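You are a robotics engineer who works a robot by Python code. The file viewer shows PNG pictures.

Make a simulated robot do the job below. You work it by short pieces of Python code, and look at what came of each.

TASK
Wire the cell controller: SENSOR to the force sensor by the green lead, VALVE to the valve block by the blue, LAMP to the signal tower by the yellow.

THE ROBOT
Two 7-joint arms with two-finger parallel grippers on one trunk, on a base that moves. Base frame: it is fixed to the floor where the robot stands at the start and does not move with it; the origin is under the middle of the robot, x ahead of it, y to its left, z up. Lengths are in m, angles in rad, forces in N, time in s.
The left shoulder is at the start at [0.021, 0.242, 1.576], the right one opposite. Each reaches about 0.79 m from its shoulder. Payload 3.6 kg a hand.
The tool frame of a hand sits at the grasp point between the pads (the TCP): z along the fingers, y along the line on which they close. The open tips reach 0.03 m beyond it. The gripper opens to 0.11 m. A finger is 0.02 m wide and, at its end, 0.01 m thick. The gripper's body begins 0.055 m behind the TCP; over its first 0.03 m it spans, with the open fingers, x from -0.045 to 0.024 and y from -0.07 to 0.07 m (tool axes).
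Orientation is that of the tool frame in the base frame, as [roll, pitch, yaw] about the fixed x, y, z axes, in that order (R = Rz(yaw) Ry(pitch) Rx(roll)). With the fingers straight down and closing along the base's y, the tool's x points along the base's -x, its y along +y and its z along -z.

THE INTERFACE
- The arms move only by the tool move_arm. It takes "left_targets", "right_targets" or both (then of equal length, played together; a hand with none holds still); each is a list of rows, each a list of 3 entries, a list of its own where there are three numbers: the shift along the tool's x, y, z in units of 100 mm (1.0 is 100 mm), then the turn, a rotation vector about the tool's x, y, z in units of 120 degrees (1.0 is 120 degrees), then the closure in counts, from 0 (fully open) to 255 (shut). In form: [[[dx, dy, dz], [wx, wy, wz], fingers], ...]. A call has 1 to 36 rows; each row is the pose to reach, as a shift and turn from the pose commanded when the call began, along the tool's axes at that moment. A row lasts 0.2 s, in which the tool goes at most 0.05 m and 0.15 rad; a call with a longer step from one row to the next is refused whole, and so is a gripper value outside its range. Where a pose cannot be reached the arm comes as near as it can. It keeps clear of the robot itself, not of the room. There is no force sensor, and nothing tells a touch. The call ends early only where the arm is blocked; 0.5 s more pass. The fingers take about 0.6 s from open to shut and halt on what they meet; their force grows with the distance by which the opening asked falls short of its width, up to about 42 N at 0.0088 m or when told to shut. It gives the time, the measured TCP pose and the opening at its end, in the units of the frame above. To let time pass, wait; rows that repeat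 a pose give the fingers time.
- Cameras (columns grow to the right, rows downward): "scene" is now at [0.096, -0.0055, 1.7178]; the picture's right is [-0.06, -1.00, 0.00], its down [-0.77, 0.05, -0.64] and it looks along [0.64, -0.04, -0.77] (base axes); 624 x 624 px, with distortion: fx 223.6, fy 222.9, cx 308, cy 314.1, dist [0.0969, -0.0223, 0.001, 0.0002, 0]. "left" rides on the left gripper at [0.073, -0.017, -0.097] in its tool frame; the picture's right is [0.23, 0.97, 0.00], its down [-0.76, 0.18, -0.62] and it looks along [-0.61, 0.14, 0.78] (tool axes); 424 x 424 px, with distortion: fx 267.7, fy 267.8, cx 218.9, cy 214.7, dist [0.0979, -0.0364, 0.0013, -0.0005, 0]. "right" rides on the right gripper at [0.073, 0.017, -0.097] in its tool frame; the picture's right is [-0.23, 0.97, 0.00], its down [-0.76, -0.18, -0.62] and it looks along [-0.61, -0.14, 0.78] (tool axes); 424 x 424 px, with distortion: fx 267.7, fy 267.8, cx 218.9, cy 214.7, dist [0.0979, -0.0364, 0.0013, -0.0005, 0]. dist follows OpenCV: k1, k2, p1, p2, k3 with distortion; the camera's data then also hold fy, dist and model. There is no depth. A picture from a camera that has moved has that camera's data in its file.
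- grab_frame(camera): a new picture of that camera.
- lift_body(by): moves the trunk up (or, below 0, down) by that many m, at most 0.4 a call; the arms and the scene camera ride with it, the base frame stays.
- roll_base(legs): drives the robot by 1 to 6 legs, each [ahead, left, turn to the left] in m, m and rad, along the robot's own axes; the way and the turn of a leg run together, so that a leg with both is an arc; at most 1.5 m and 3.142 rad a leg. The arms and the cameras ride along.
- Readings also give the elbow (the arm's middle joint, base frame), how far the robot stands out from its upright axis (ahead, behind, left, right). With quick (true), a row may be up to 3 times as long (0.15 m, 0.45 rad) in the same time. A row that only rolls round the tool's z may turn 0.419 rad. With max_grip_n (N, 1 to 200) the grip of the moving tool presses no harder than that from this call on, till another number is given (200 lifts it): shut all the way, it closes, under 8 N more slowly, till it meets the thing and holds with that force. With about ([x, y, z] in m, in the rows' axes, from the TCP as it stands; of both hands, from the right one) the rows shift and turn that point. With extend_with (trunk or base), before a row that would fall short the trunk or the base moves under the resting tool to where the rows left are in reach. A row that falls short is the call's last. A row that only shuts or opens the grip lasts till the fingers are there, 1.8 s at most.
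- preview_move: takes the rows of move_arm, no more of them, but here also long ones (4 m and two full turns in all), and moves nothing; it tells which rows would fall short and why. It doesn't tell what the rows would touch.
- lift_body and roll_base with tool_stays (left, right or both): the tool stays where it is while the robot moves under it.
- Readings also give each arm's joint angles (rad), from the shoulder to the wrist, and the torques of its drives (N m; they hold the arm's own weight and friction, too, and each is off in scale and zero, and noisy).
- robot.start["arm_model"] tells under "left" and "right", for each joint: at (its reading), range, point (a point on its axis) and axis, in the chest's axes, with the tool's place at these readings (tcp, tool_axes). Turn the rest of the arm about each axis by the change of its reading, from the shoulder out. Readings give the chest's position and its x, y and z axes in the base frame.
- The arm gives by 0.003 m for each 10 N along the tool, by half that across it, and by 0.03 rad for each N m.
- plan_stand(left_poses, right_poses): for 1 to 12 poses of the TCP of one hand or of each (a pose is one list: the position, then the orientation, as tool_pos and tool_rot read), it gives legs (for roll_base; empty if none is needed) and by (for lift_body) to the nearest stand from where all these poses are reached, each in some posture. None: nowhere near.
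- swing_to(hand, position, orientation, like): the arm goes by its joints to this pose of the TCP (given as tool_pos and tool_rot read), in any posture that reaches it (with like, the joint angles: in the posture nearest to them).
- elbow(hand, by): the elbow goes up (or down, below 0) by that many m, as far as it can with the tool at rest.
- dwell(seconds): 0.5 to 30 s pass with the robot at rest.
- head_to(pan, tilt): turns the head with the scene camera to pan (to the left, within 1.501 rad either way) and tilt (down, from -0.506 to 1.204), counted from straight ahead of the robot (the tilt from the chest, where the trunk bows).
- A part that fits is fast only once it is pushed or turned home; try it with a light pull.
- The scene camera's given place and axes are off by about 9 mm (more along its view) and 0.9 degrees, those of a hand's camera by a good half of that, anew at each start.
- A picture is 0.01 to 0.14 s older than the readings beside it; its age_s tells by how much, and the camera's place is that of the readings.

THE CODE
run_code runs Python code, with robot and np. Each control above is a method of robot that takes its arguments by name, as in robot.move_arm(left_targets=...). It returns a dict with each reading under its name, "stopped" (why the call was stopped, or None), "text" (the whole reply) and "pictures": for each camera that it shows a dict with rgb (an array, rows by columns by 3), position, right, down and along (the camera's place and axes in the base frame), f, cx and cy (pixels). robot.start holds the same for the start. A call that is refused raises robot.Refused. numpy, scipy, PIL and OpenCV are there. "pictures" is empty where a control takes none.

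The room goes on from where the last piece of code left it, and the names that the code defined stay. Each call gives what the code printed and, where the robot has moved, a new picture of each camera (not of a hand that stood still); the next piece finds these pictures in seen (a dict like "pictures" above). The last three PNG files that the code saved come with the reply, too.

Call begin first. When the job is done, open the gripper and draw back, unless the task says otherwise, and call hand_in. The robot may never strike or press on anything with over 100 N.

Request:
begin()

```text
The code runs in /workdir/runs/start0.
time_s: 0.0
left_tool_pos: [0.3979, 0.1078, 1.1899]
left_tool_rot: [3.141, 0.0, 3.141]
left_finger_gap: 0.1101
left_joint angles: [0.557, 0.29, -0.822, 1.674, 1.468, -2.328, 1.714]
left_joint torques: [11.78, -0.07, 5.05, 3.55, 0.34, 0.18, -0.37]
left_elbow: [0.1991, 0.3069, 1.3234]
right_tool_pos: [0.3903, -0.2267, 1.2454]
right_tool_rot: [3.141, 0.0, 3.141]
right_finger_gap: 0.1102
right_joint angles: [0.752, 0.766, -0.974, 1.902, 1.758, -2.115, 1.649]
right_joint torques: [9.35, 2.71, 8.16, 2.85, -0.04, -0.02, -0.04]
right_elbow: [0.1998, -0.4435, 1.4123]
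trunk travel left (down, up): [-0.689, 0.074]
robot x, y, heading: [0.0018, -0.0005, -0.004]
stands out: [0.451, 0.314, 0.383, 0.517]
chest position: [0.0003, -0.0005, 1.5757]
chest axes: [[1.0, 0.0, -0.0018], [0.0, 1.0, 0.0001], [0.0018, -0.0001, 1.0]]
head pan, tilt: [-0.063, 0.878]
at 0 s; pictures: scene, right, left
```

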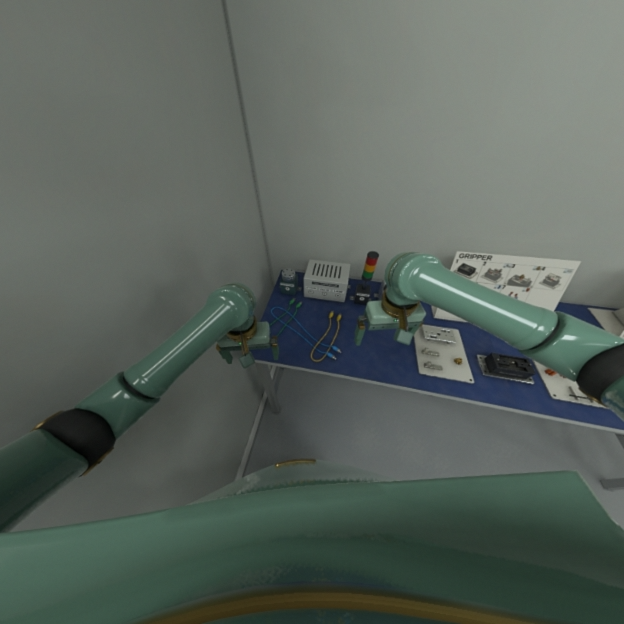

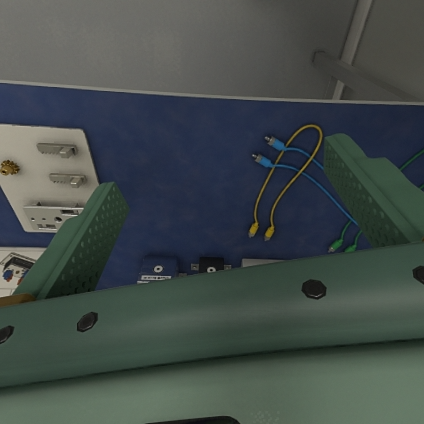

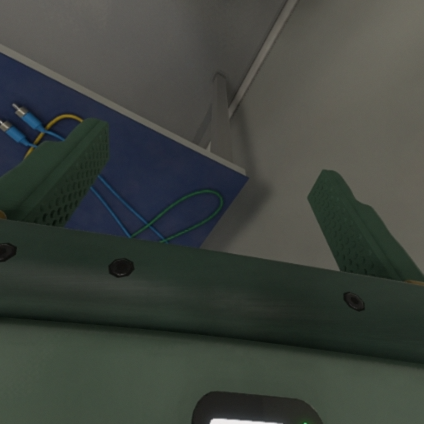

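```python
import numpy as np, cv2, json
from PIL import Image
s=robot.start
print(s.keys())
for k,v in s.items():
    if k not in('pictures',): print(k, v)
for c,p in s['pictures'].items():
    print(c,{k:v for k,v in p.items() if k!='rgb'})
im=s['pictures']['scene']['rgb']
Image.fromarray(im[230:400,240:440]).resize((1200,1020),Image.LANCZOS).save('a.png')
```

```text
dict_keys(['stopped', 'text', 'time_s', 'left_tool_pos', 'left_tool_rot', 'left_finger_gap', 'left_joint angles', 'left_joint torques', 'left_elbow', 'right_tool_pos', 'right_tool_rot', 'right_finger_gap', 'right_joint angles', 'right_joint torques', 'right_elbow', 'trunk travel left (down, up)', 'robot x, y, heading', 'stands out', 'chest position', 'chest axes', 'head pan, tilt', 'pictures', 'arm_model'])
stopped None
text time_s: 0.0
left_tool_pos: [0.3979, 0.1078, 1.1899]
left_tool_rot: [3.141, 0.0, 3.141]
left_finger_gap: 0.1101
left_joint angles: [0.557, 0.29, -0.822, 1.674, 1.468, -2.328, 1.714]
left_joint torques: [11.78, -0.07, 5.05, 3.55, 0.34, 0.18, -0.37]
left_elbow: [0.1991, 0.3069, 1.3234]
right_tool_pos: [0.3903, -0.2267, 1.2454]
right_tool_rot: [3.141, 0.0, 3.141]
right_finger_gap: 0.1102
right_joint angles: [0.752, 0.766, -0.974, 1.902, 1.758, -2.115, 1.649]
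right_joint torques: [9.35, 2.71, 8.16, 2.85, -0.04, -0.02, -0.04]
right_elbow: [0.1998, -0.4435, 1.4123]
trunk travel left (down, up): [-0.689, 0.074]
robot x, y, heading: [0.0018, -0.0005, -0.004]
stands out: [0.451, 0.314, 0.383, 0.517]
chest position: [0.0003, -0.0005, 1.5757]
chest axes: [[1.0, 0.0, -0.0018], [0.0, 1.0, 0.0001], [0.0018, -0.0001, 1.0]]
head pan, tilt: [-0.063, 0.878]
time_s 0.0
left_tool_pos [0.3979, 0.1078, 1.1899]
left_tool_rot [3.141, 0.0, 3.141]
left_finger_gap 0.1101
left_joint angles [0.557, 0.29, -0.822, 1.674, 1.468, -2.328, 1.714]
left_joint torques [11.78, -0.07, 5.05, 3.55, 0.34, 0.18, -0.37]
left_elbow [0.1991, 0.3069, 1.3234]
right_tool_pos [0.3903, -0.2267, 1.2454]
right_tool_rot [3.141, 0.0, 3.141]
right_finger_gap 0.1102
right_joint angles [0.752, 0.766, -0.974, 1.902, 1.758, -2.115, 1.649]
right_joint torques [9.35, 2.71, 8.16, 2.85, -0.04, -0.02, -0.04]
right_elbow [0.1998, -0.4435, 1.4123]
trunk travel left (down, up) [-0.689, 0.074]
robot x, y, heading [0.0018, -0.0005, -0.004]
stands out [0.451, 0.314, 0.383, 0.517]
chest position [0.0003, -0.0005, 1.5757]
chest axes [[1.0, 0.0, -0.0018], [0.0, 1.0, 0.0001], [0.0018, -0.0001, 1.0]]
head pan, tilt [-0.063, 0.878]
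arm_model {'left': {'at': [0.55676, 0.28955, -0.82205, 1.67412, 1.468, -2.3274, 1.71479], 'range': [[-1.15192, 2.96706], [-0.40143, 2.56563], [-2.56563, 2.56563], [0.03491, 2.51327], [-2.86234, 2.86234], [-2.86234, 2.86234], [-3.00197, 3.00197]], 'point': [[0.0194, 0.1738, 0.0002], [0.0194, 0.2418, 0.0002], [0.0669, 0.2685, -0.0759], [0.1976, 0.3104, -0.2483], [0.2726, 0.2495, -0.2468], [0.3965, 0.107, -0.1949], [0.3966, 0.107, -0.2499]], 'axis': [[0.0, -1.0, 0.0001], [0.8488, 0.0, 0.5287], [-0.5067, -0.2854, 0.8135], [-0.5191, -0.6524, -0.5522], [-0.6324, 0.7278, -0.2653], [-0.8577, 0.1239, 0.499], [-0.0014, -0.0002, 1.0]], 'slides': [False, False, False, False, False, False, False], 'tcp': [0.3968, 0.107, -0.3849], 'tool_axes': [[-1.0, -0.0003, -0.0014], [-0.0003, 1.0, 0.0002], [0.0014, 0.0002, -1.0]]}, 'right': {'at': [0.75241, 0.76637, -0.97372, 1.90276, 1.75667, -2.11551, 1.64916], 'range': [[-1.15192, 2.96706], [-0.40143, 2.56563], [-2.56563, 2.56563], [0.03491, 2.51327], [-2.86234, 2.86234], [-2.86234, 2.86234], [-3.00197, 3.00197]], 'point': [[0.0194, -0.1736, 0.0003], [0.0194, -0.2416, 0.0003], [0.0655, -0.3065, -0.0489], [0.1965, -0.4406, -0.1647], [0.2728, -0.3813, -0.1668], [0.39, -0.2267, -0.1395], [0.39, -0.2267, -0.1945]], 'axis': [[0.0, -1.0, 0.0001], [-0.7297, 0.0, -0.6837], [0.4926, -0.6935, -0.5257], [0.337, -0.405, 0.85], [0.598, 0.7893, 0.139], [0.864, 0.0669, -0.499], [0.0014, -0.0002, -1.0]], 'slides': [False, False, False, False, False, False, False], 'tcp': [0.3902, -0.2268, -0.3295], 'tool_axes': [[-1.0, 0.0008, -0.0014], [0.0008, 1.0, -0.0002], [0.0014, -0.0002, -1.0]]}}
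scene {'position': array([ 0.096 , -0.0055,  1.7178]), 'right': array([-0.0627, -0.998 ,  0.    ]), 'down': array([-0.7685,  0.0483, -0.638 ]), 'along': array([ 0.6368, -0.0399, -0.77  ]), 'f': 223.6, 'cx': 308.0, 'cy': 314.1, 'fy': 222.9, 'dist': array([ 0.0969, -0.0223,  0.001 ,  0.0002,  0.    ]), 'model': 'radial', 'age_s': 0.021}
right {'position': array([ 0.3193, -0.2086,  1.3409]), 'right': array([ 0.2288,  0.9735, -0.002 ]), 'down': array([ 0.7622, -0.1779,  0.6223]), 'along': array([ 0.6055, -0.1439, -0.7827]), 'f': 267.7, 'cx': 218.9, 'cy': 214.7, 'fy': 267.8, 'dist': array([ 0.0979, -0.0364,  0.0013, -0.0005,  0.    ]), 'model': 'radial', 'age_s': 0.027}
left {'position': array([0.3243, 0.0894, 1.2873]), 'right': array([-2.261e-01,  9.741e-01,  6.000e-04]), 'down': array([0.7628, 0.1767, 0.622 ]), 'along': array([ 0.6058,  0.1411, -0.7831]), 'f': 267.7, 'cx': 218.9, 'cy': 214.7, 'fy': 267.8, 'dist': array([ 0.0979, -0.0364,  0.0013, -0.0005,  0.    ]), 'model': 'radial', 'age_s': 0.022}
at 0 s; pictures: a.png
```

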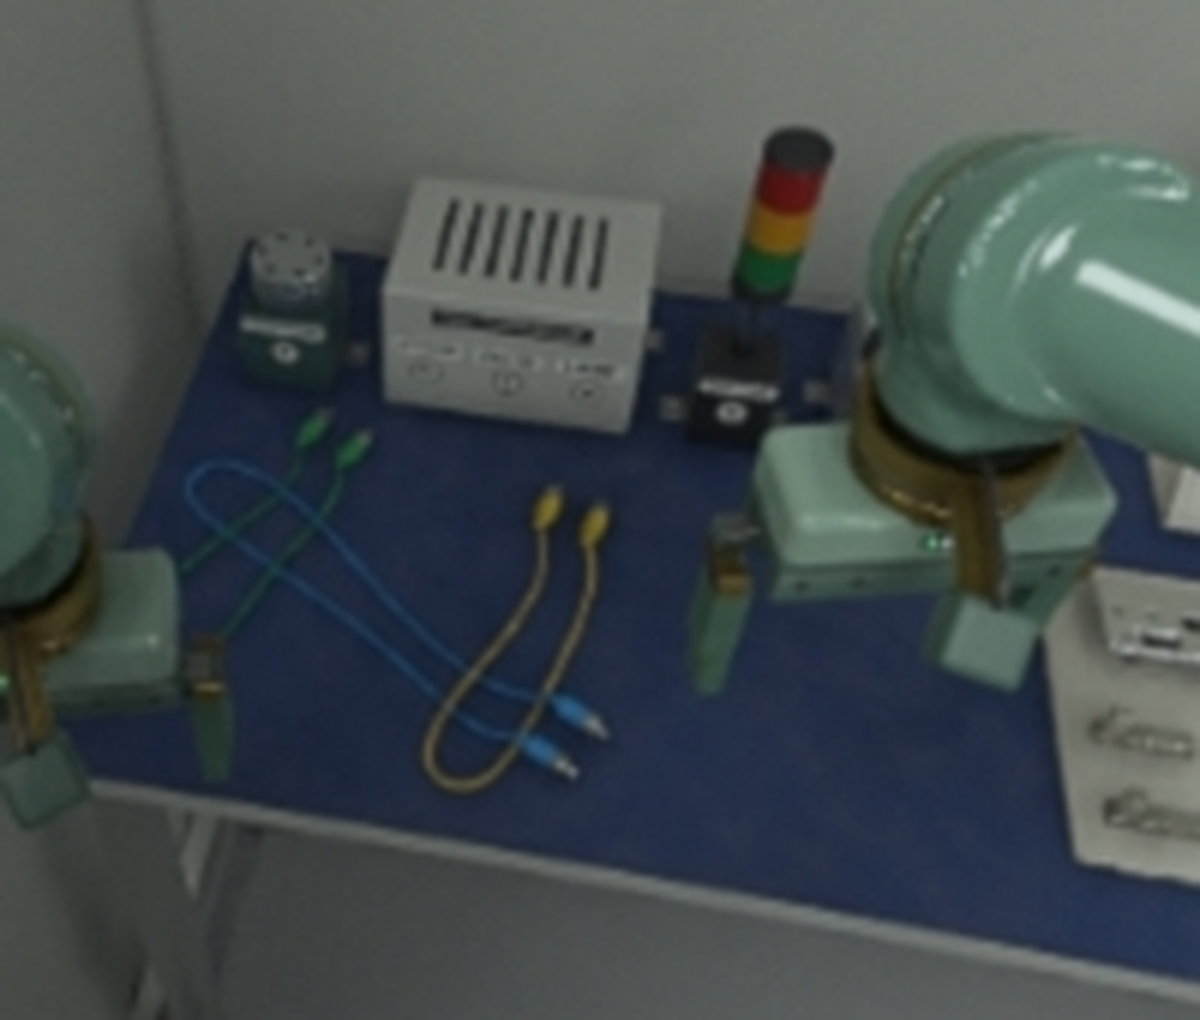

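```python
from scipy.spatial.transform import Rotation as Rot
import os,pickle
np.set_printoptions(precision=4,suppress=True,linewidth=160)
def Kd(p):
    return np.array([[p['f'],0,p['cx']],[0,p.get('fy',p['f']),p['cy']],[0,0,1.]]),np.array(p['dist'],float)
def Rc(p): return np.array([p['right'],p['down'],p['along']]).T
def ray(p,uv):
    K,d=Kd(p)
    n=cv2.undistortPointsIter(np.array([[uv]],float),K,d,None,None,(3,100,1e-9))[0,0]
    v=Rc(p)@np.array([n[0],n[1],1.]); return np.array(p['position']),v/np.linalg.norm(v)
def proj(p,X):
    K,d=Kd(p); X=np.atleast_2d(X).astype(float)
    Xc=(X-p['position'])@Rc(p)
    return cv2.projectPoints(Xc,np.zeros(3),np.zeros(3),K,d)[0][:,0]
def onz(p,uv,z):
    o,v=ray(p,uv); return o+v*(z-o[2])/v[2]
def tri(obs):
    A=np.zeros((3,3));b=np.zeros(3);rs=[]
    for p,uv in obs:
        o,v=ray(p,uv);M=np.eye(3)-np.outer(v,v);A+=M;b+=M@o;rs.append((o,M))
    X=np.linalg.solve(A,b)
    return X,[round(float(np.linalg.norm(M@(X-o))),4) for o,M in rs]
def crop(p,box,sc,name,grid=True,gain=1):
    im=p['rgb'] if isinstance(p,dict) else p
    x0,y0,x1,y1=box
    c=np.clip(im[y0:y1,x0:x1].astype(float)*gain,0,255).astype(np.uint8)
    c=cv2.resize(c,None,fx=sc,fy=sc,interpolation=cv2.INTER_CUBIC)
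    if grid:
        st=10 if (x1-x0)<=160 else 20
        for x in range((x0//st+1)*st,x1,st):
            X=int((x-x0+.5)*sc);cv2.line(c,(X,0),(X,8),(255,255,0),1);cv2.putText(c,str(x),(X-12,20),0,.38,(255,255,0),1)
        for y in range((y0//st+1)*st,y1,st):
            Y=int((y-y0+.5)*sc);cv2.line(c,(0,Y),(8,Y),(255,255,0),1);cv2.putText(c,str(y),(10,Y+4),0,.38,(255,255,0),1)
    if name: Image.fromarray(c).save(name)
    return c
P0=s['pictures']
S=P0['scene'];R_=P0['right'];L_=P0['left']
def sc_(x,y): return (240+x/6-.5,230+y/6-.5)
for n,a,b in [('yel1',sc_(548,508),(269,233)),('yel2',sc_(595,525),(253,230)),('bl1',sc_(575,713),(263,161)),('bl2',sc_(540,752),(277,144))]:
    print(n,tri([(S,a),(R_,b)]))
for n,a in [('corner BL',sc_(250,238)),('front',sc_(100,785)),('front2',sc_(1200,975)),('back',sc_(850,315)),('ctrlL',sc_(385,400)),('ctrlR',sc_(627,432)),('sensor',sc_(285,388)),('tower',sc_(730,445))]:
    print(n,onz(S,a,0.85))
```

```text
yel1 (array([ 0.9108, -0.1881,  0.7184]), [0.0025, 0.0025])
yel2 (array([ 0.9049, -0.2353,  0.6974]), [0.0015, 0.0015])
bl1 (array([ 0.6395, -0.1742,  0.7735]), [0.0117, 0.0117])
bl2 (array([ 0.5967, -0.1401,  0.7908]), [0.0117, 0.0117])
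corner BL [1.1754 0.0886 0.85  ]
front [0.5711 0.1864 0.85  ]
front2 [ 0.3984 -0.5244  0.85  ]
back [ 1.0238 -0.4778  0.85  ]
ctrlL [ 0.941 -0.035  0.85 ]
ctrlR [ 0.8882 -0.2453  0.85  ]
sensor [0.9617 0.0546 0.85  ]
tower [ 0.8671 -0.3315  0.85  ]
at 0 s; pictures: none, as the robot has not moved
```

```python
ST={'last':s}
def upd(r):
    ST['last']=r
    if r.get('stopped'): print('STOPPED:',r['stopped'])
    return r
def pose(h,r=None):
    r=r or ST['last']
    return np.array(r[h+'_tool_pos'],float),Rot.from_euler('xyz',r[h+'_tool_rot'])
GR={'left':0,'right':0}
def mkrows(h,way,step=0.03,astep=0.12,base=None):
    # way: list of (pos,Rot or None,grip or None)
    p0,R0=base or pose(h)
    rows=[];p,R=p0,R0;g=GR[h]
    for w in way:
        q=np.array(w[0],float) if w[0] is not None else p
        Q=w[1] if len(w)>1 and w[1] is not None else R
        if len(w)>2 and w[2] is not None: g=w[2]
        dv=(R.inv()*Q).as_rotvec()
        n=max(1,int(np.ceil(max(np.linalg.norm(q-p)/step,np.linalg.norm(dv)/astep)-1e-9)))
        for i in range(1,n+1):
            pi=p+(q-p)*i/n;Ri=R*Rot.from_rotvec(dv*i/n)
            rows.append([(R0.inv().apply(pi-p0)*10).tolist(),((R0.inv()*Ri).as_rotvec()/np.radians(120)).tolist(),int(g)])
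        p,R=q,Q
    return rows,g
def show(h):
    r=ST['last'];print(h,np.array(r[h+'_tool_pos']),np.array(r[h+'_tool_rot']),'gap',r[h+'_finger_gap'],'q',r[h+'_joint angles'],'elb',r[h+'_elbow'])
def go(h,way,step=0.03,astep=0.12,quiet=False,**kw):
    rows,g=mkrows(h,way,step,astep)
    assert len(rows)<=36,len(rows)
    r=upd(robot.move_arm(**{h+'_targets':rows},**kw));GR[h]=g
    if not quiet: show(h)
    return r
def prev(h,way,step=0.04,astep=0.14):
    rows,g=mkrows(h,way,step,astep)
    r=robot.preview_move(**{h+'_targets':rows});print(r['text']);return r
def Rdown(yaw=0,tilt=0):
    # fingers down, closing along base y rotated by yaw; tilt>0: fingers lean forward
    return Rot.from_euler('z',yaw)*Rot.from_euler('y',-tilt)*Rot.from_euler('xyz',[np.pi,0,np.pi])
print(Rdown(0,0.3).as_matrix())
r=prev('right',[([0.45,-0.25,1.25],Rdown(-0.1,0.45))])
r=upd(robot.head_to(pan=0.5,tilt=0.7));print(r['text'])
```

```text
[[-0.9553  0.      0.2955]
 [ 0.      1.      0.    ]
 [-0.2955  0.     -0.9553]]
every row is in reach
time_s: 1.4
left_tool_pos: [0.3979, 0.1078, 1.1899]
left_tool_rot: [3.141, 0.0, 3.141]
left_finger_gap: 0.1101
left_joint angles: [0.557, 0.29, -0.822, 1.674, 1.468, -2.328, 1.714]
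left_joint torques: [11.71, -0.07, 5.16, 4.22, 0.33, 0.12, -0.35]
left_elbow: [0.1991, 0.3069, 1.3234]
right_tool_pos: [0.3903, -0.2267, 1.2454]
right_tool_rot: [3.141, 0.0, 3.141]
right_finger_gap: 0.1102
right_joint angles: [0.752, 0.766, -0.974, 1.902, 1.758, -2.115, 1.649]
right_joint torques: [9.22, 2.58, 7.96, 2.61, -0.03, -0.04, -0.07]
right_elbow: [0.1998, -0.4435, 1.4123]
trunk travel left (down, up): [-0.689, 0.074]
robot x, y, heading: [0.0018, -0.0005, -0.004]
stands out: [0.451, 0.314, 0.383, 0.517]
chest position: [0.0003, -0.0005, 1.5757]
chest axes: [[1.0, 0.0, -0.0018], [0.0, 1.0, 0.0001], [0.0018, -0.0001, 1.0]]
head pan, tilt: [0.499, 0.7]
at 1 s; pictures: scene
```

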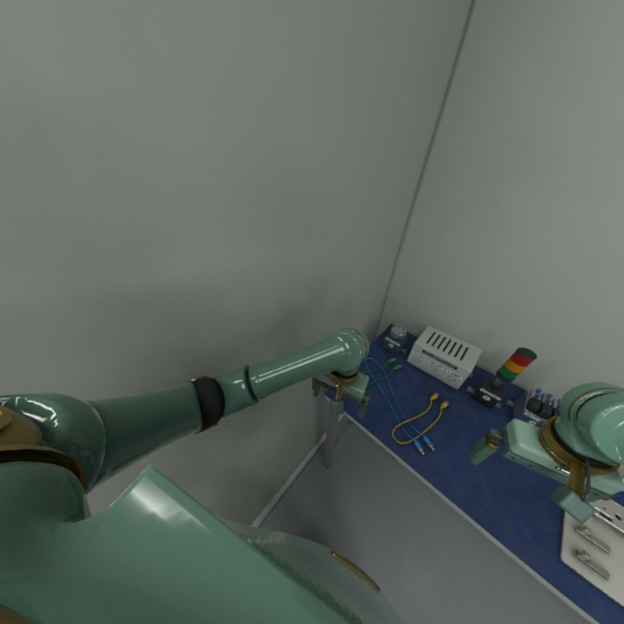

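```python
S1=seen['scene']
for uv in [(255,523),(325,440)]: print(onz(S1,uv,0.0),onz(S1,uv,0.05))
for uv in [(238,478),(265,398)]: print(onz(S,uv,0.0),onz(S,uv,0.05))
go('right',[([0.45,-0.25,1.25],Rdown(-0.1,0.45))])
V1=robot.grab_frame(camera='right')['pictures']['right']
go('right',[([0.45,-0.42,1.2],Rdown(0.2,0.45))])
V2=robot.grab_frame(camera='right')['pictures']['right']
upd(robot.head_to(pan=-0.1,tilt=0.85))
crop(V1,(0,0,424,424),2.5,'a.png');crop(V2,(0,0,424,424),2.5,'b.png');
```

```text
[0.183  0.4275 0.    ] [0.1804 0.4165 0.05  ]
[0.7389 0.2596 0.    ] [0.7203 0.2534 0.05  ]
[0.2622 0.4063 0.    ] [0.2574 0.3943 0.05  ]
[0.718  0.2792 0.    ] [0.6999 0.271  0.05  ]
right [ 0.4516 -0.2521  1.2491] [-3.141  0.446  3.045] gap 0.1102 q [0.607, 0.799, -0.864, 1.965, 1.148, -1.768, 1.52] elb [0.167, -0.4514, 1.3968]
right [ 0.4468 -0.4202  1.2012] [-3.139  0.453 -2.943] gap 0.1102 q [0.422, 1.148, -0.759, 1.677, 1.311, -1.044, 0.532] elb [0.1006, -0.5168, 1.453]
at 6 s; pictures: scene, right, a.png, b.png
```

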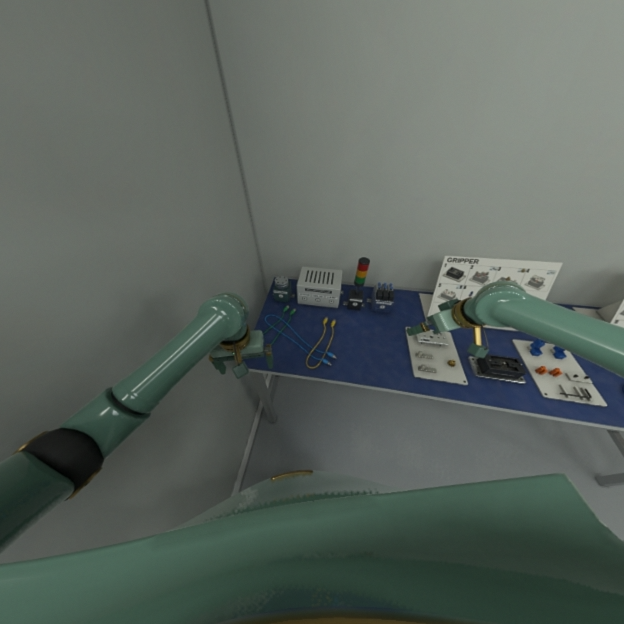

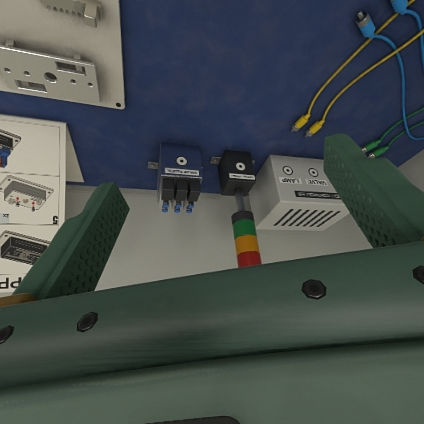

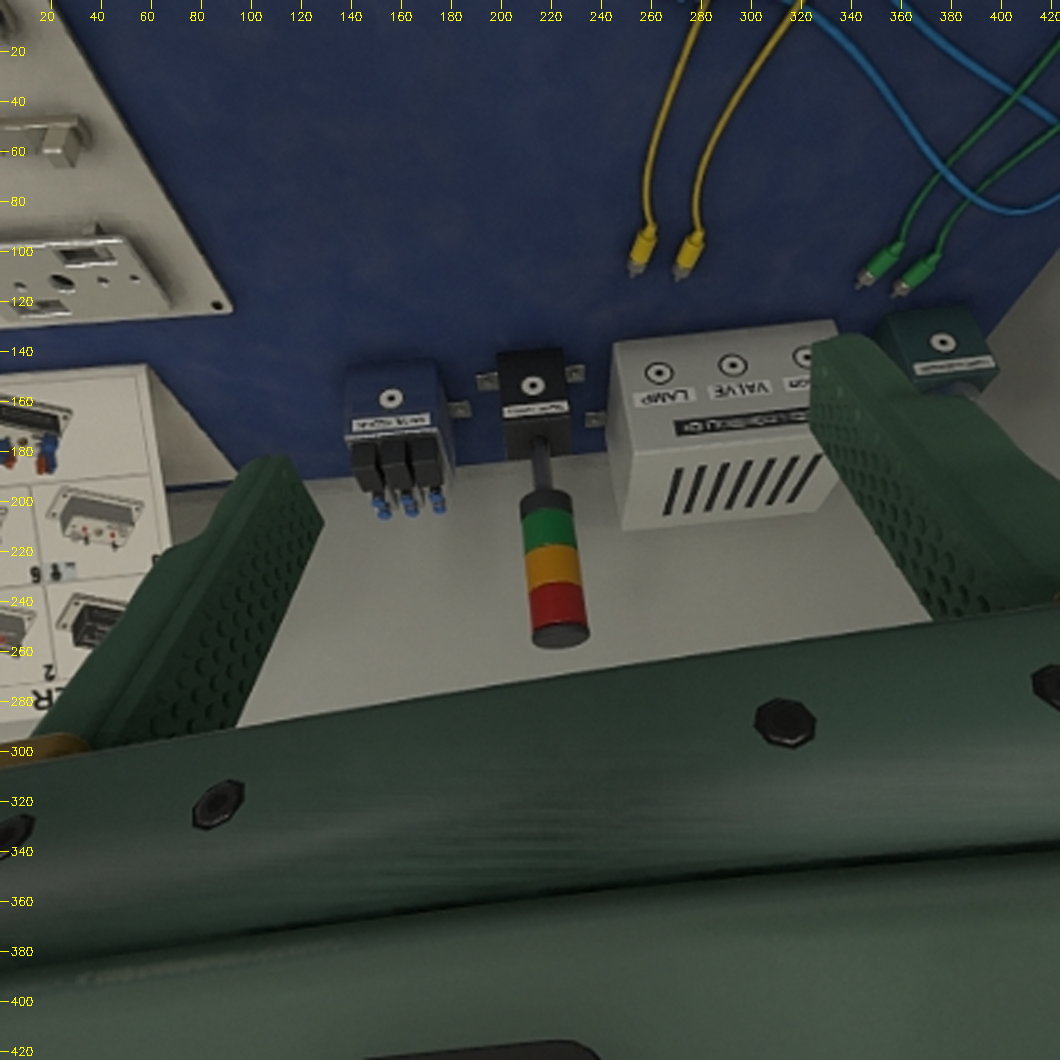

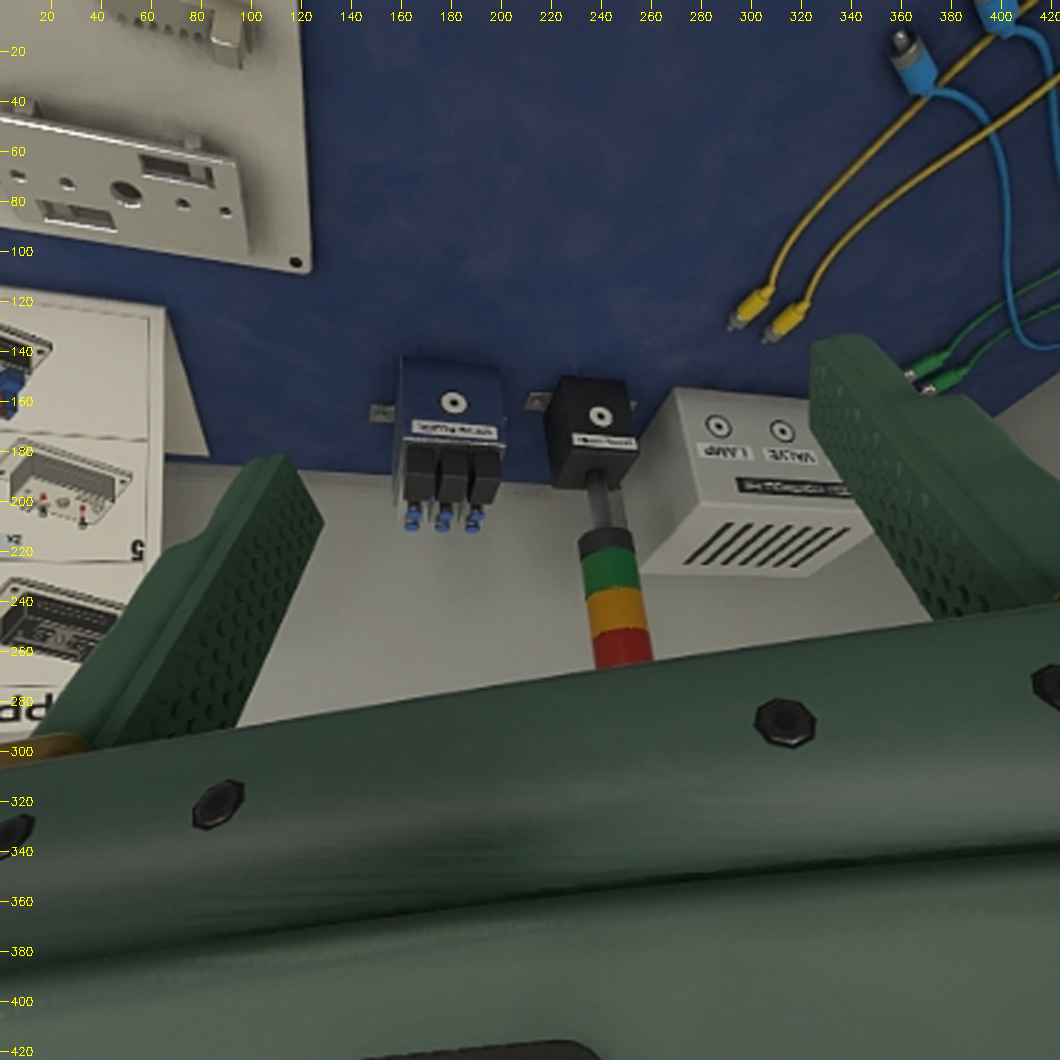

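```python
S2=seen['scene']
def f25(x,y): return (x/2.5-.5,y/2.5-.5)
for n,a,b in [('valve blk',(391,398),(454,403)),('tower',(533,385),(600,416)),('LAMP',(659,373),(718,426)),('VALVE',(733,365),(782,431)),('y1',(643,246),(753,305)),('y2',(690,249),(789,319)),('plate hole',(217,305),(296,262)),('g1',(882,262),(930,364)),('ctrl corner',(613,342),(675,388))]:
    print(n,tri([(V1,f25(*a)),(V2,f25(*b))]))
print(tri([(R_,(263,161)),(V2,f25(917,72))]))
crop(S2,(240,250,410,390),6,'a.png',gain=1.4);
crop(R_,(230,110,380,260),7,'b.png',gain=1.4);
```

```text
valve blk (array([ 0.7823, -0.4696,  0.909 ]), [0.0005, 0.0005])
tower (array([ 0.8208, -0.3468,  0.9062]), [0.0004, 0.0004])
LAMP (array([ 0.8537, -0.2353,  0.9057]), [0.0002, 0.0002])
VALVE (array([ 0.8736, -0.1698,  0.9045]), [0.0002, 0.0002])
y1 (array([ 0.743 , -0.225 ,  0.8698]), [0.0006, 0.0006])
y2 (array([ 0.7618, -0.1902,  0.8696]), [0.0012, 0.0012])
plate hole (array([ 0.669 , -0.5578,  0.8716]), [0.0003, 0.0003])
g1 (array([ 0.8339, -0.0417,  0.8746]), [0.0003, 0.0003])
ctrl corner (array([ 0.8408, -0.2704,  0.8674]), [0.0008, 0.0008])
(array([ 0.5733, -0.1826,  0.8756]), [0.0019, 0.0019])
at 6 s; pictures: a.png, b.png
```

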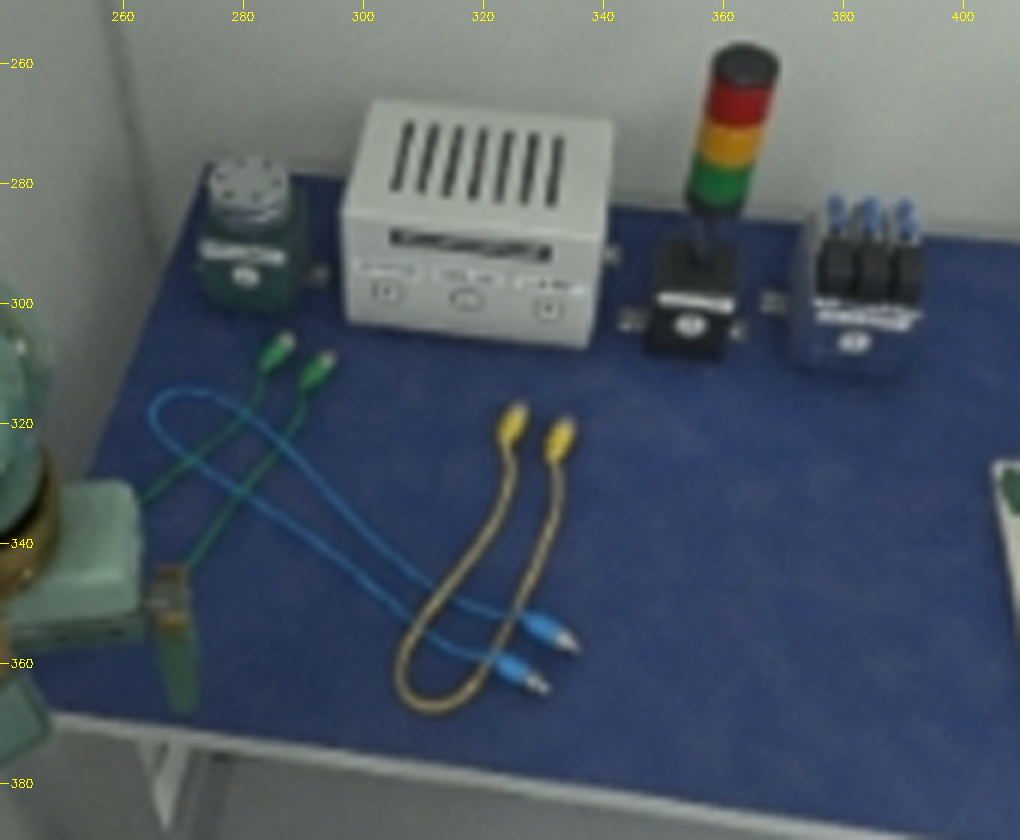

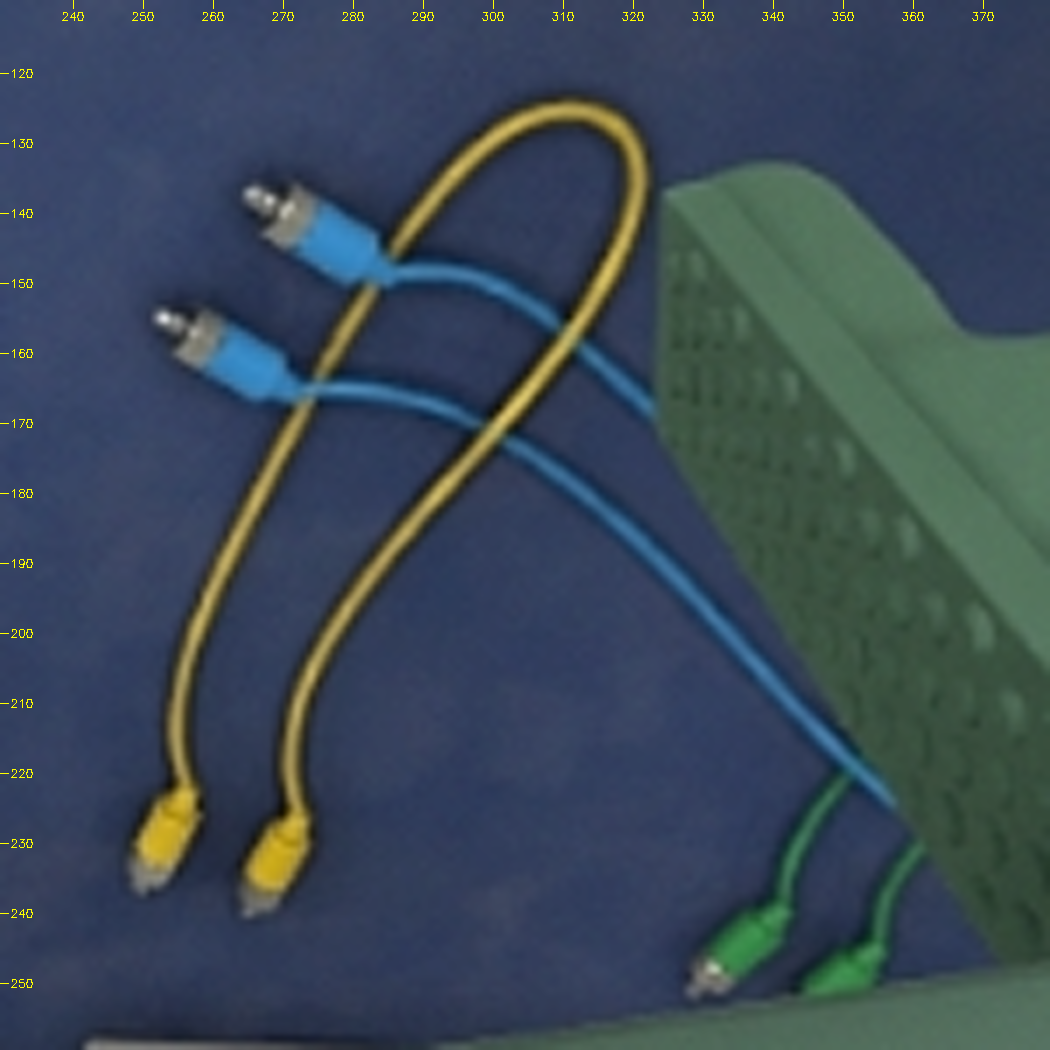

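```python
YB=-0.293
U=np.array([np.cos(YB),np.sin(YB),0]);V=np.array([-np.sin(YB),np.cos(YB),0]);Z=np.array([0,0,1.])
def W(u,v,z): return u*U+v*V+z*Z
def B(X): X=np.asarray(X);return np.array([X@U,X@V,X@Z])
def PP(p,R): return list(map(float,p))+list(map(float,R.as_euler('xyz')))
for uv in [(250,369.5),(400,387),(274,277),(400,288),(257,325)]: print(uv,B(onz(S2,uv,0.865)))
print('fs',B(onz(V1,f25(943,342),0.905)),B(onz(V1,f25(807,357),0.905)))
Lp=[PP(W(0.85,0.29,0.925),Rdown(YB,0.5)),PP(W(0.85,0.158,0.925),Rdown(YB,0.5)),PP(W(0.80,0.2,0.89),Rdown(YB-0.6,0.5))]
Rp=[PP(W(0.85,0.09,0.925),Rdown(YB,0.5)),PP(W(0.85,-0.223,0.925),Rdown(YB,0.5)),PP(W(0.76,0.0,0.89),Rdown(YB,0.5))]
print(robot.plan_stand(left_poses=Lp)['text'])
print(robot.plan_stand(right_poses=Rp)['text'])
print(robot.plan_stand(left_poses=Lp,right_poses=Rp)['text'])
```

```text
(250, 369.5) [0.4854 0.34   0.865 ]
(400, 387) [ 0.5294 -0.2592  0.865 ]
(274, 277) [1.0799 0.4168 0.865 ]
(400, 288) [ 1.1191 -0.3021  0.865 ]
(257, 325) [0.7144 0.3925 0.865 ]
fs [0.8818 0.2779 0.905 ] [0.8834 0.1566 0.905 ]
legs: [[0.3, -0.075, 0.0]]
by: -0.4
legs: [[0.225, 0.0, 0.0]]
by: -0.4
legs: [[0.3, -0.075, 0.0]]
by: -0.4
at 6 s; pictures: scene
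```

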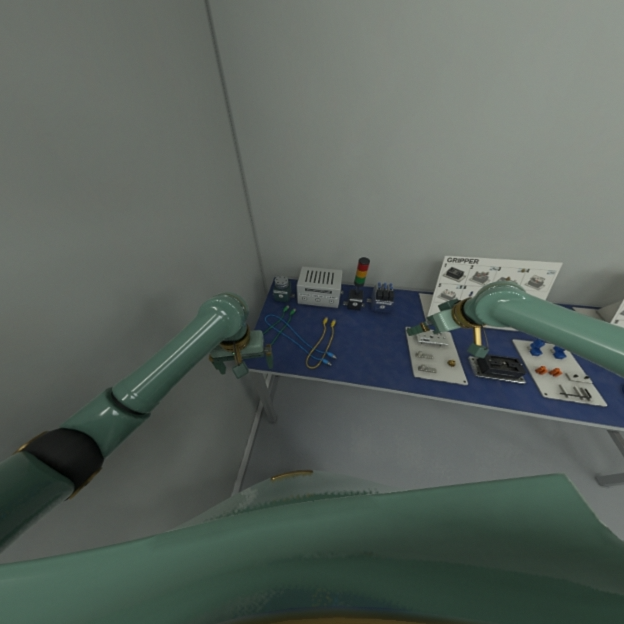

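```python
r=upd(robot.roll_base(legs=[[0,-0.03,0],[0,0,-0.289],[0.17,-0.03,0]]));print(r['text'])
r=upd(robot.head_to(pan=0.1,tilt=1.1))
```

```text
time_s: 9.3
left_tool_pos: [0.5654, -0.1201, 1.1891]
left_tool_rot: [3.141, -0.003, 2.847]
left_finger_gap: 0.1101
left_joint angles: [0.559, 0.29, -0.822, 1.672, 1.47, -2.328, 1.714]
left_joint torques: [11.46, 0.05, 5.13, 4.17, 0.36, 0.13, -0.38]
left_elbow: [0.4327, 0.1342, 1.3286]
right_tool_pos: [0.4621, -0.6378, 1.2003]
right_tool_rot: [-3.139, 0.45, 3.046]
right_finger_gap: 0.1102
right_joint angles: [0.424, 1.147, -0.759, 1.677, 1.309, -1.047, 0.536]
right_joint torques: [7.31, 7.16, 8.83, 2.1, -0.13, 0.39, -0.04]
right_elbow: [0.0989, -0.6312, 1.4494]
trunk travel left (down, up): [-0.689, 0.074]
robot x, y, heading: [0.1548, -0.1061, -0.297]
stands out: [0.482, 0.303, 0.382, 0.59]
chest position: [0.1555, -0.1068, 1.5763]
chest axes: [[0.9575, -0.2886, -0.0028], [0.2886, 0.9575, 0.0003], [0.0026, -0.0011, 1.0]]
head pan, tilt: [-0.101, 0.852]
at 10 s; pictures: scene, right, left
```

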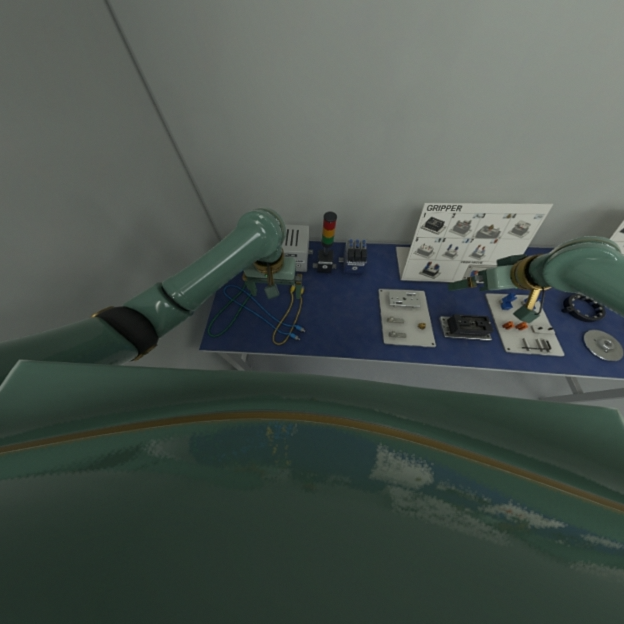

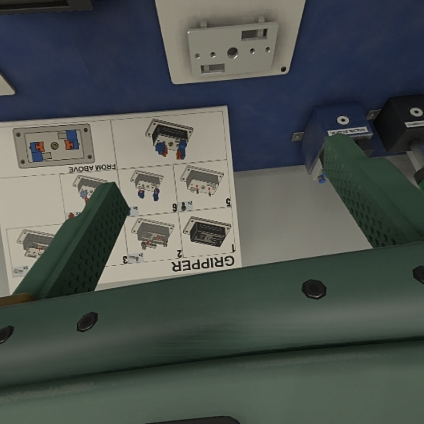

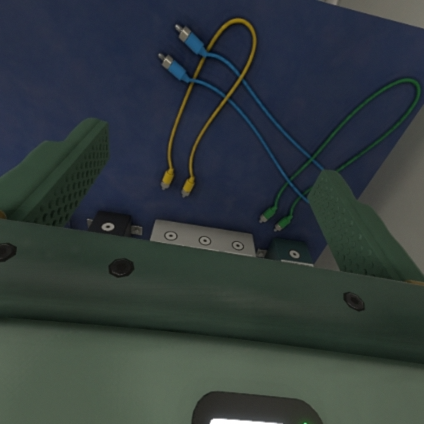

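```python
L1=seen['left']
go('right',[(W(0.58,-0.27,1.15),Rdown(YB+0.2,0.3))])
r=upd(robot.lift_body(by=-0.15,tool_stays='both'));print(r['text'])
r=upd(robot.head_to(pan=0.1,tilt=0.9))
crop(L1,(140,0,424,280),4,'a.png',gain=1.6);
```

```text
right [ 0.4805 -0.4254  1.1522] [-3.141  0.299  3.047] gap 0.1102 q [0.476, 0.724, -0.956, 1.847, 1.065, -1.566, 1.169] elb [0.1733, -0.5613, 1.3609]
time_s: 15.3
left_tool_pos: [0.5646, -0.1186, 1.1909]
left_tool_rot: [3.141, -0.002, 2.85]
left_finger_gap: 0.1101
left_joint angles: [1.026, 0.445, -1.033, 1.895, 2.183, -2.564, 2.264]
left_joint torques: [12.81, 0.45, 7.63, 1.31, 0.27, 0.14, -0.41]
left_elbow: [0.5237, 0.1513, 1.2836]
right_tool_pos: [0.4792, -0.4263, 1.152]
right_tool_rot: [3.139, 0.298, 3.049]
right_finger_gap: 0.1102
right_joint angles: [0.752, 0.834, -0.901, 2.154, 1.555, -2.007, 1.499]
right_joint torques: [8.11, 2.41, 7.69, 2.0, -0.39, 0.06, -0.11]
right_elbow: [0.2021, -0.6006, 1.2689]
trunk travel left (down, up): [-0.539, 0.224]
robot x, y, heading: [0.1546, -0.1059, -0.297]
stands out: [0.457, 0.303, 0.424, 0.532]
chest position: [0.1598, -0.1094, 1.4261]
chest axes: [[0.9573, -0.2885, -0.0173], [0.2885, 0.9575, 0.0001], [0.0166, -0.0051, 0.9998]]
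head pan, tilt: [0.099, 1.1]
at 16 s; pictures: scene, right, a.png
```

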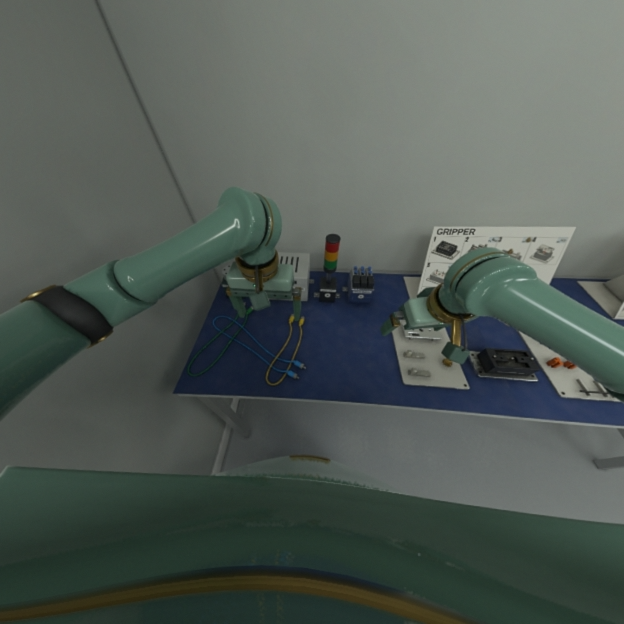

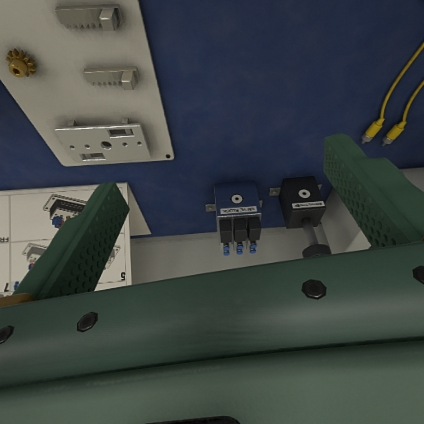

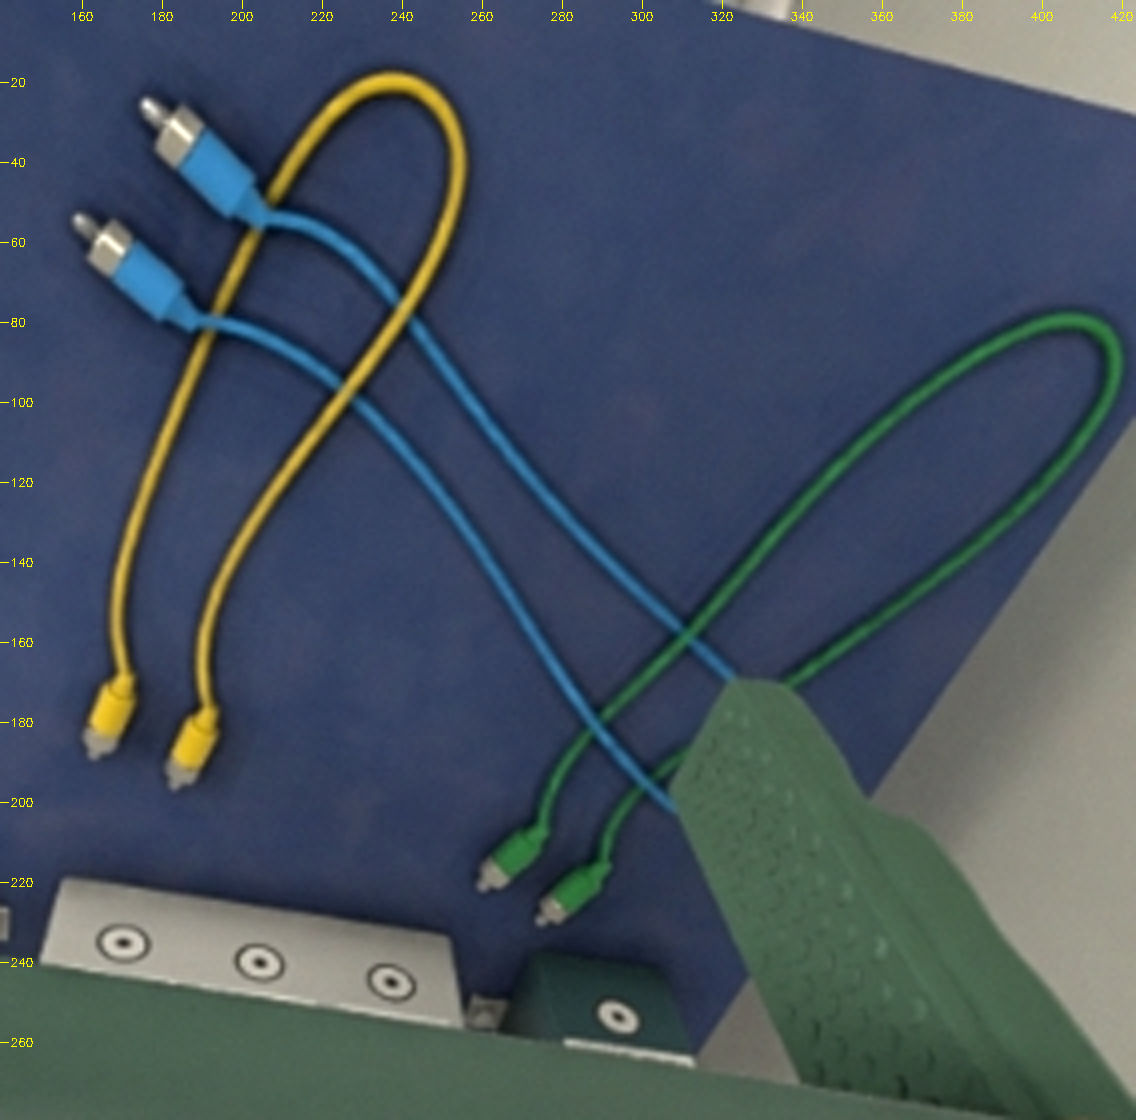

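```python
S3=seen['scene']
for uv in [(217,468),(237,400)]: print('skirt',B(onz(S3,uv,0.0)),B(onz(S3,uv,0.08)))
for uv in [(174,391),(222,272),(400,405),(420,277)]: print('bench',B(onz(S3,uv,0.865)))
def f4(x,y): return (140+x/4-.5,y/4-.5)
for n,uv in [('bl edge1',(1136,415)),('bl edge2',(870,795)),('bl edge3',(700,1040)),('front',(715,0)),('front2',(1136,115))]: print(n,B(onz(L1,f4(*uv),0.865)))
def st():
    r=ST['last']
    for h in('left','right'):
        print(h,'B',B(r[h+'_tool_pos']),'elbowB',B(r[h+'_elbow']),'q',r[h+'_joint angles'],'gap',r[h+'_finger_gap'])
    x=r['robot x, y, heading'];print('base',B([x[0],x[1],0])[:2],x[2],'out',r['stands out'],'chest',B(r['chest position']))
go('left',[(W(0.62,0.10,1.08),Rdown(YB,0.3))]);st()
```

```text
skirt [0.3655 0.4712 0.    ] [0.3611 0.4446 0.08  ]
skirt [0.7288 0.4759 0.    ] [0.7059 0.4491 0.08  ]
bench [0.4921 0.3825 0.865 ]
bench [1.039  0.4257 0.865 ]
bench [ 0.5162 -0.2995  0.865 ]
bench [ 1.0933 -0.4726  0.865 ]
bl edge1 [0.5577 0.3526 0.865 ]
bl edge2 [0.7311 0.353  0.865 ]
bl edge3 [0.9068 0.3518 0.865 ]
front [0.4817 0.1494 0.865 ]
front2 [0.4799 0.2901 0.865 ]
left [ 0.6224 -0.0848  1.0777] [3.14  0.295 2.844] gap 0.1101 q [0.627, 0.504, -0.871, 1.859, 1.248, -2.042, 1.581] elb [0.4555, 0.1913, 1.2018]
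left B [0.6204 0.0986 1.0777] elbowB [0.3808 0.3147 1.2018] q [0.627, 0.504, -0.871, 1.859, 1.248, -2.042, 1.581] gap 0.1101
right B [ 0.582  -0.2697  1.1515] elbowB [ 0.3689 -0.5144  1.2678] q [0.754, 0.834, -0.901, 2.154, 1.559, -2.009, 1.501] gap 0.1102
base [ 0.1786 -0.0567] -0.297 out [0.469, 0.303, 0.447, 0.532] chest [ 0.1848 -0.0599  1.4252]
at 18 s; pictures: scene, left
```

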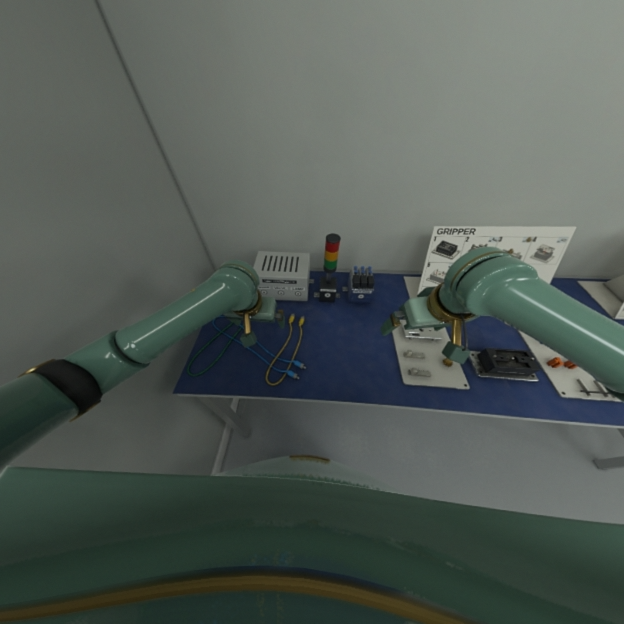

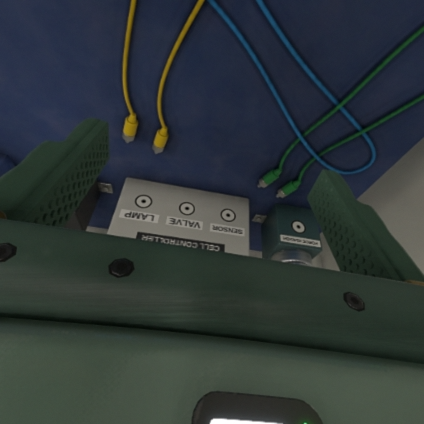

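```python
L2=seen['left']
for uv in [(296,0),(262,57),(233,112),(288,0),(228,108)]: print('skirt',uv,B(onz(L_,uv,0.0)),B(onz(L_,uv,0.08)))
print(B(onz(L_,(248,178),0.865)))
r=upd(robot.roll_base(legs=[[0.0,-0.12,0]]));st()
crop(L_,(180,0,340,200),5,'a.png',gain=1.6);
```

```text
skirt (296, 0) [0.1633 0.435  0.    ] [0.1709 0.4191 0.08  ]
skirt (262, 57) [0.3659 0.4309 0.    ] [0.3609 0.4153 0.08  ]
skirt (233, 112) [0.608  0.4416 0.    ] [0.5879 0.4253 0.08  ]
skirt (288, 0) [0.1775 0.4096 0.    ] [0.1841 0.3953 0.08  ]
skirt (228, 108) [0.6044 0.4122 0.    ] [0.5845 0.3977 0.08  ]
[0.4755 0.3499 0.865 ]
left B [ 0.6212 -0.0206  1.0784] elbowB [0.3828 0.1963 1.2054] q [0.627, 0.506, -0.871, 1.859, 1.248, -2.042, 1.581] gap 0.1101
right B [ 0.5815 -0.3891  1.152 ] elbowB [ 0.37   -0.6364  1.2709] q [0.754, 0.834, -0.902, 2.155, 1.559, -2.011, 1.503] gap 0.1102
base [ 0.177  -0.1798] -0.29 out [0.469, 0.303, 0.448, 0.531] chest [ 0.1847 -0.179   1.4256]
at 20 s; pictures: scene, right, left, a.png
```

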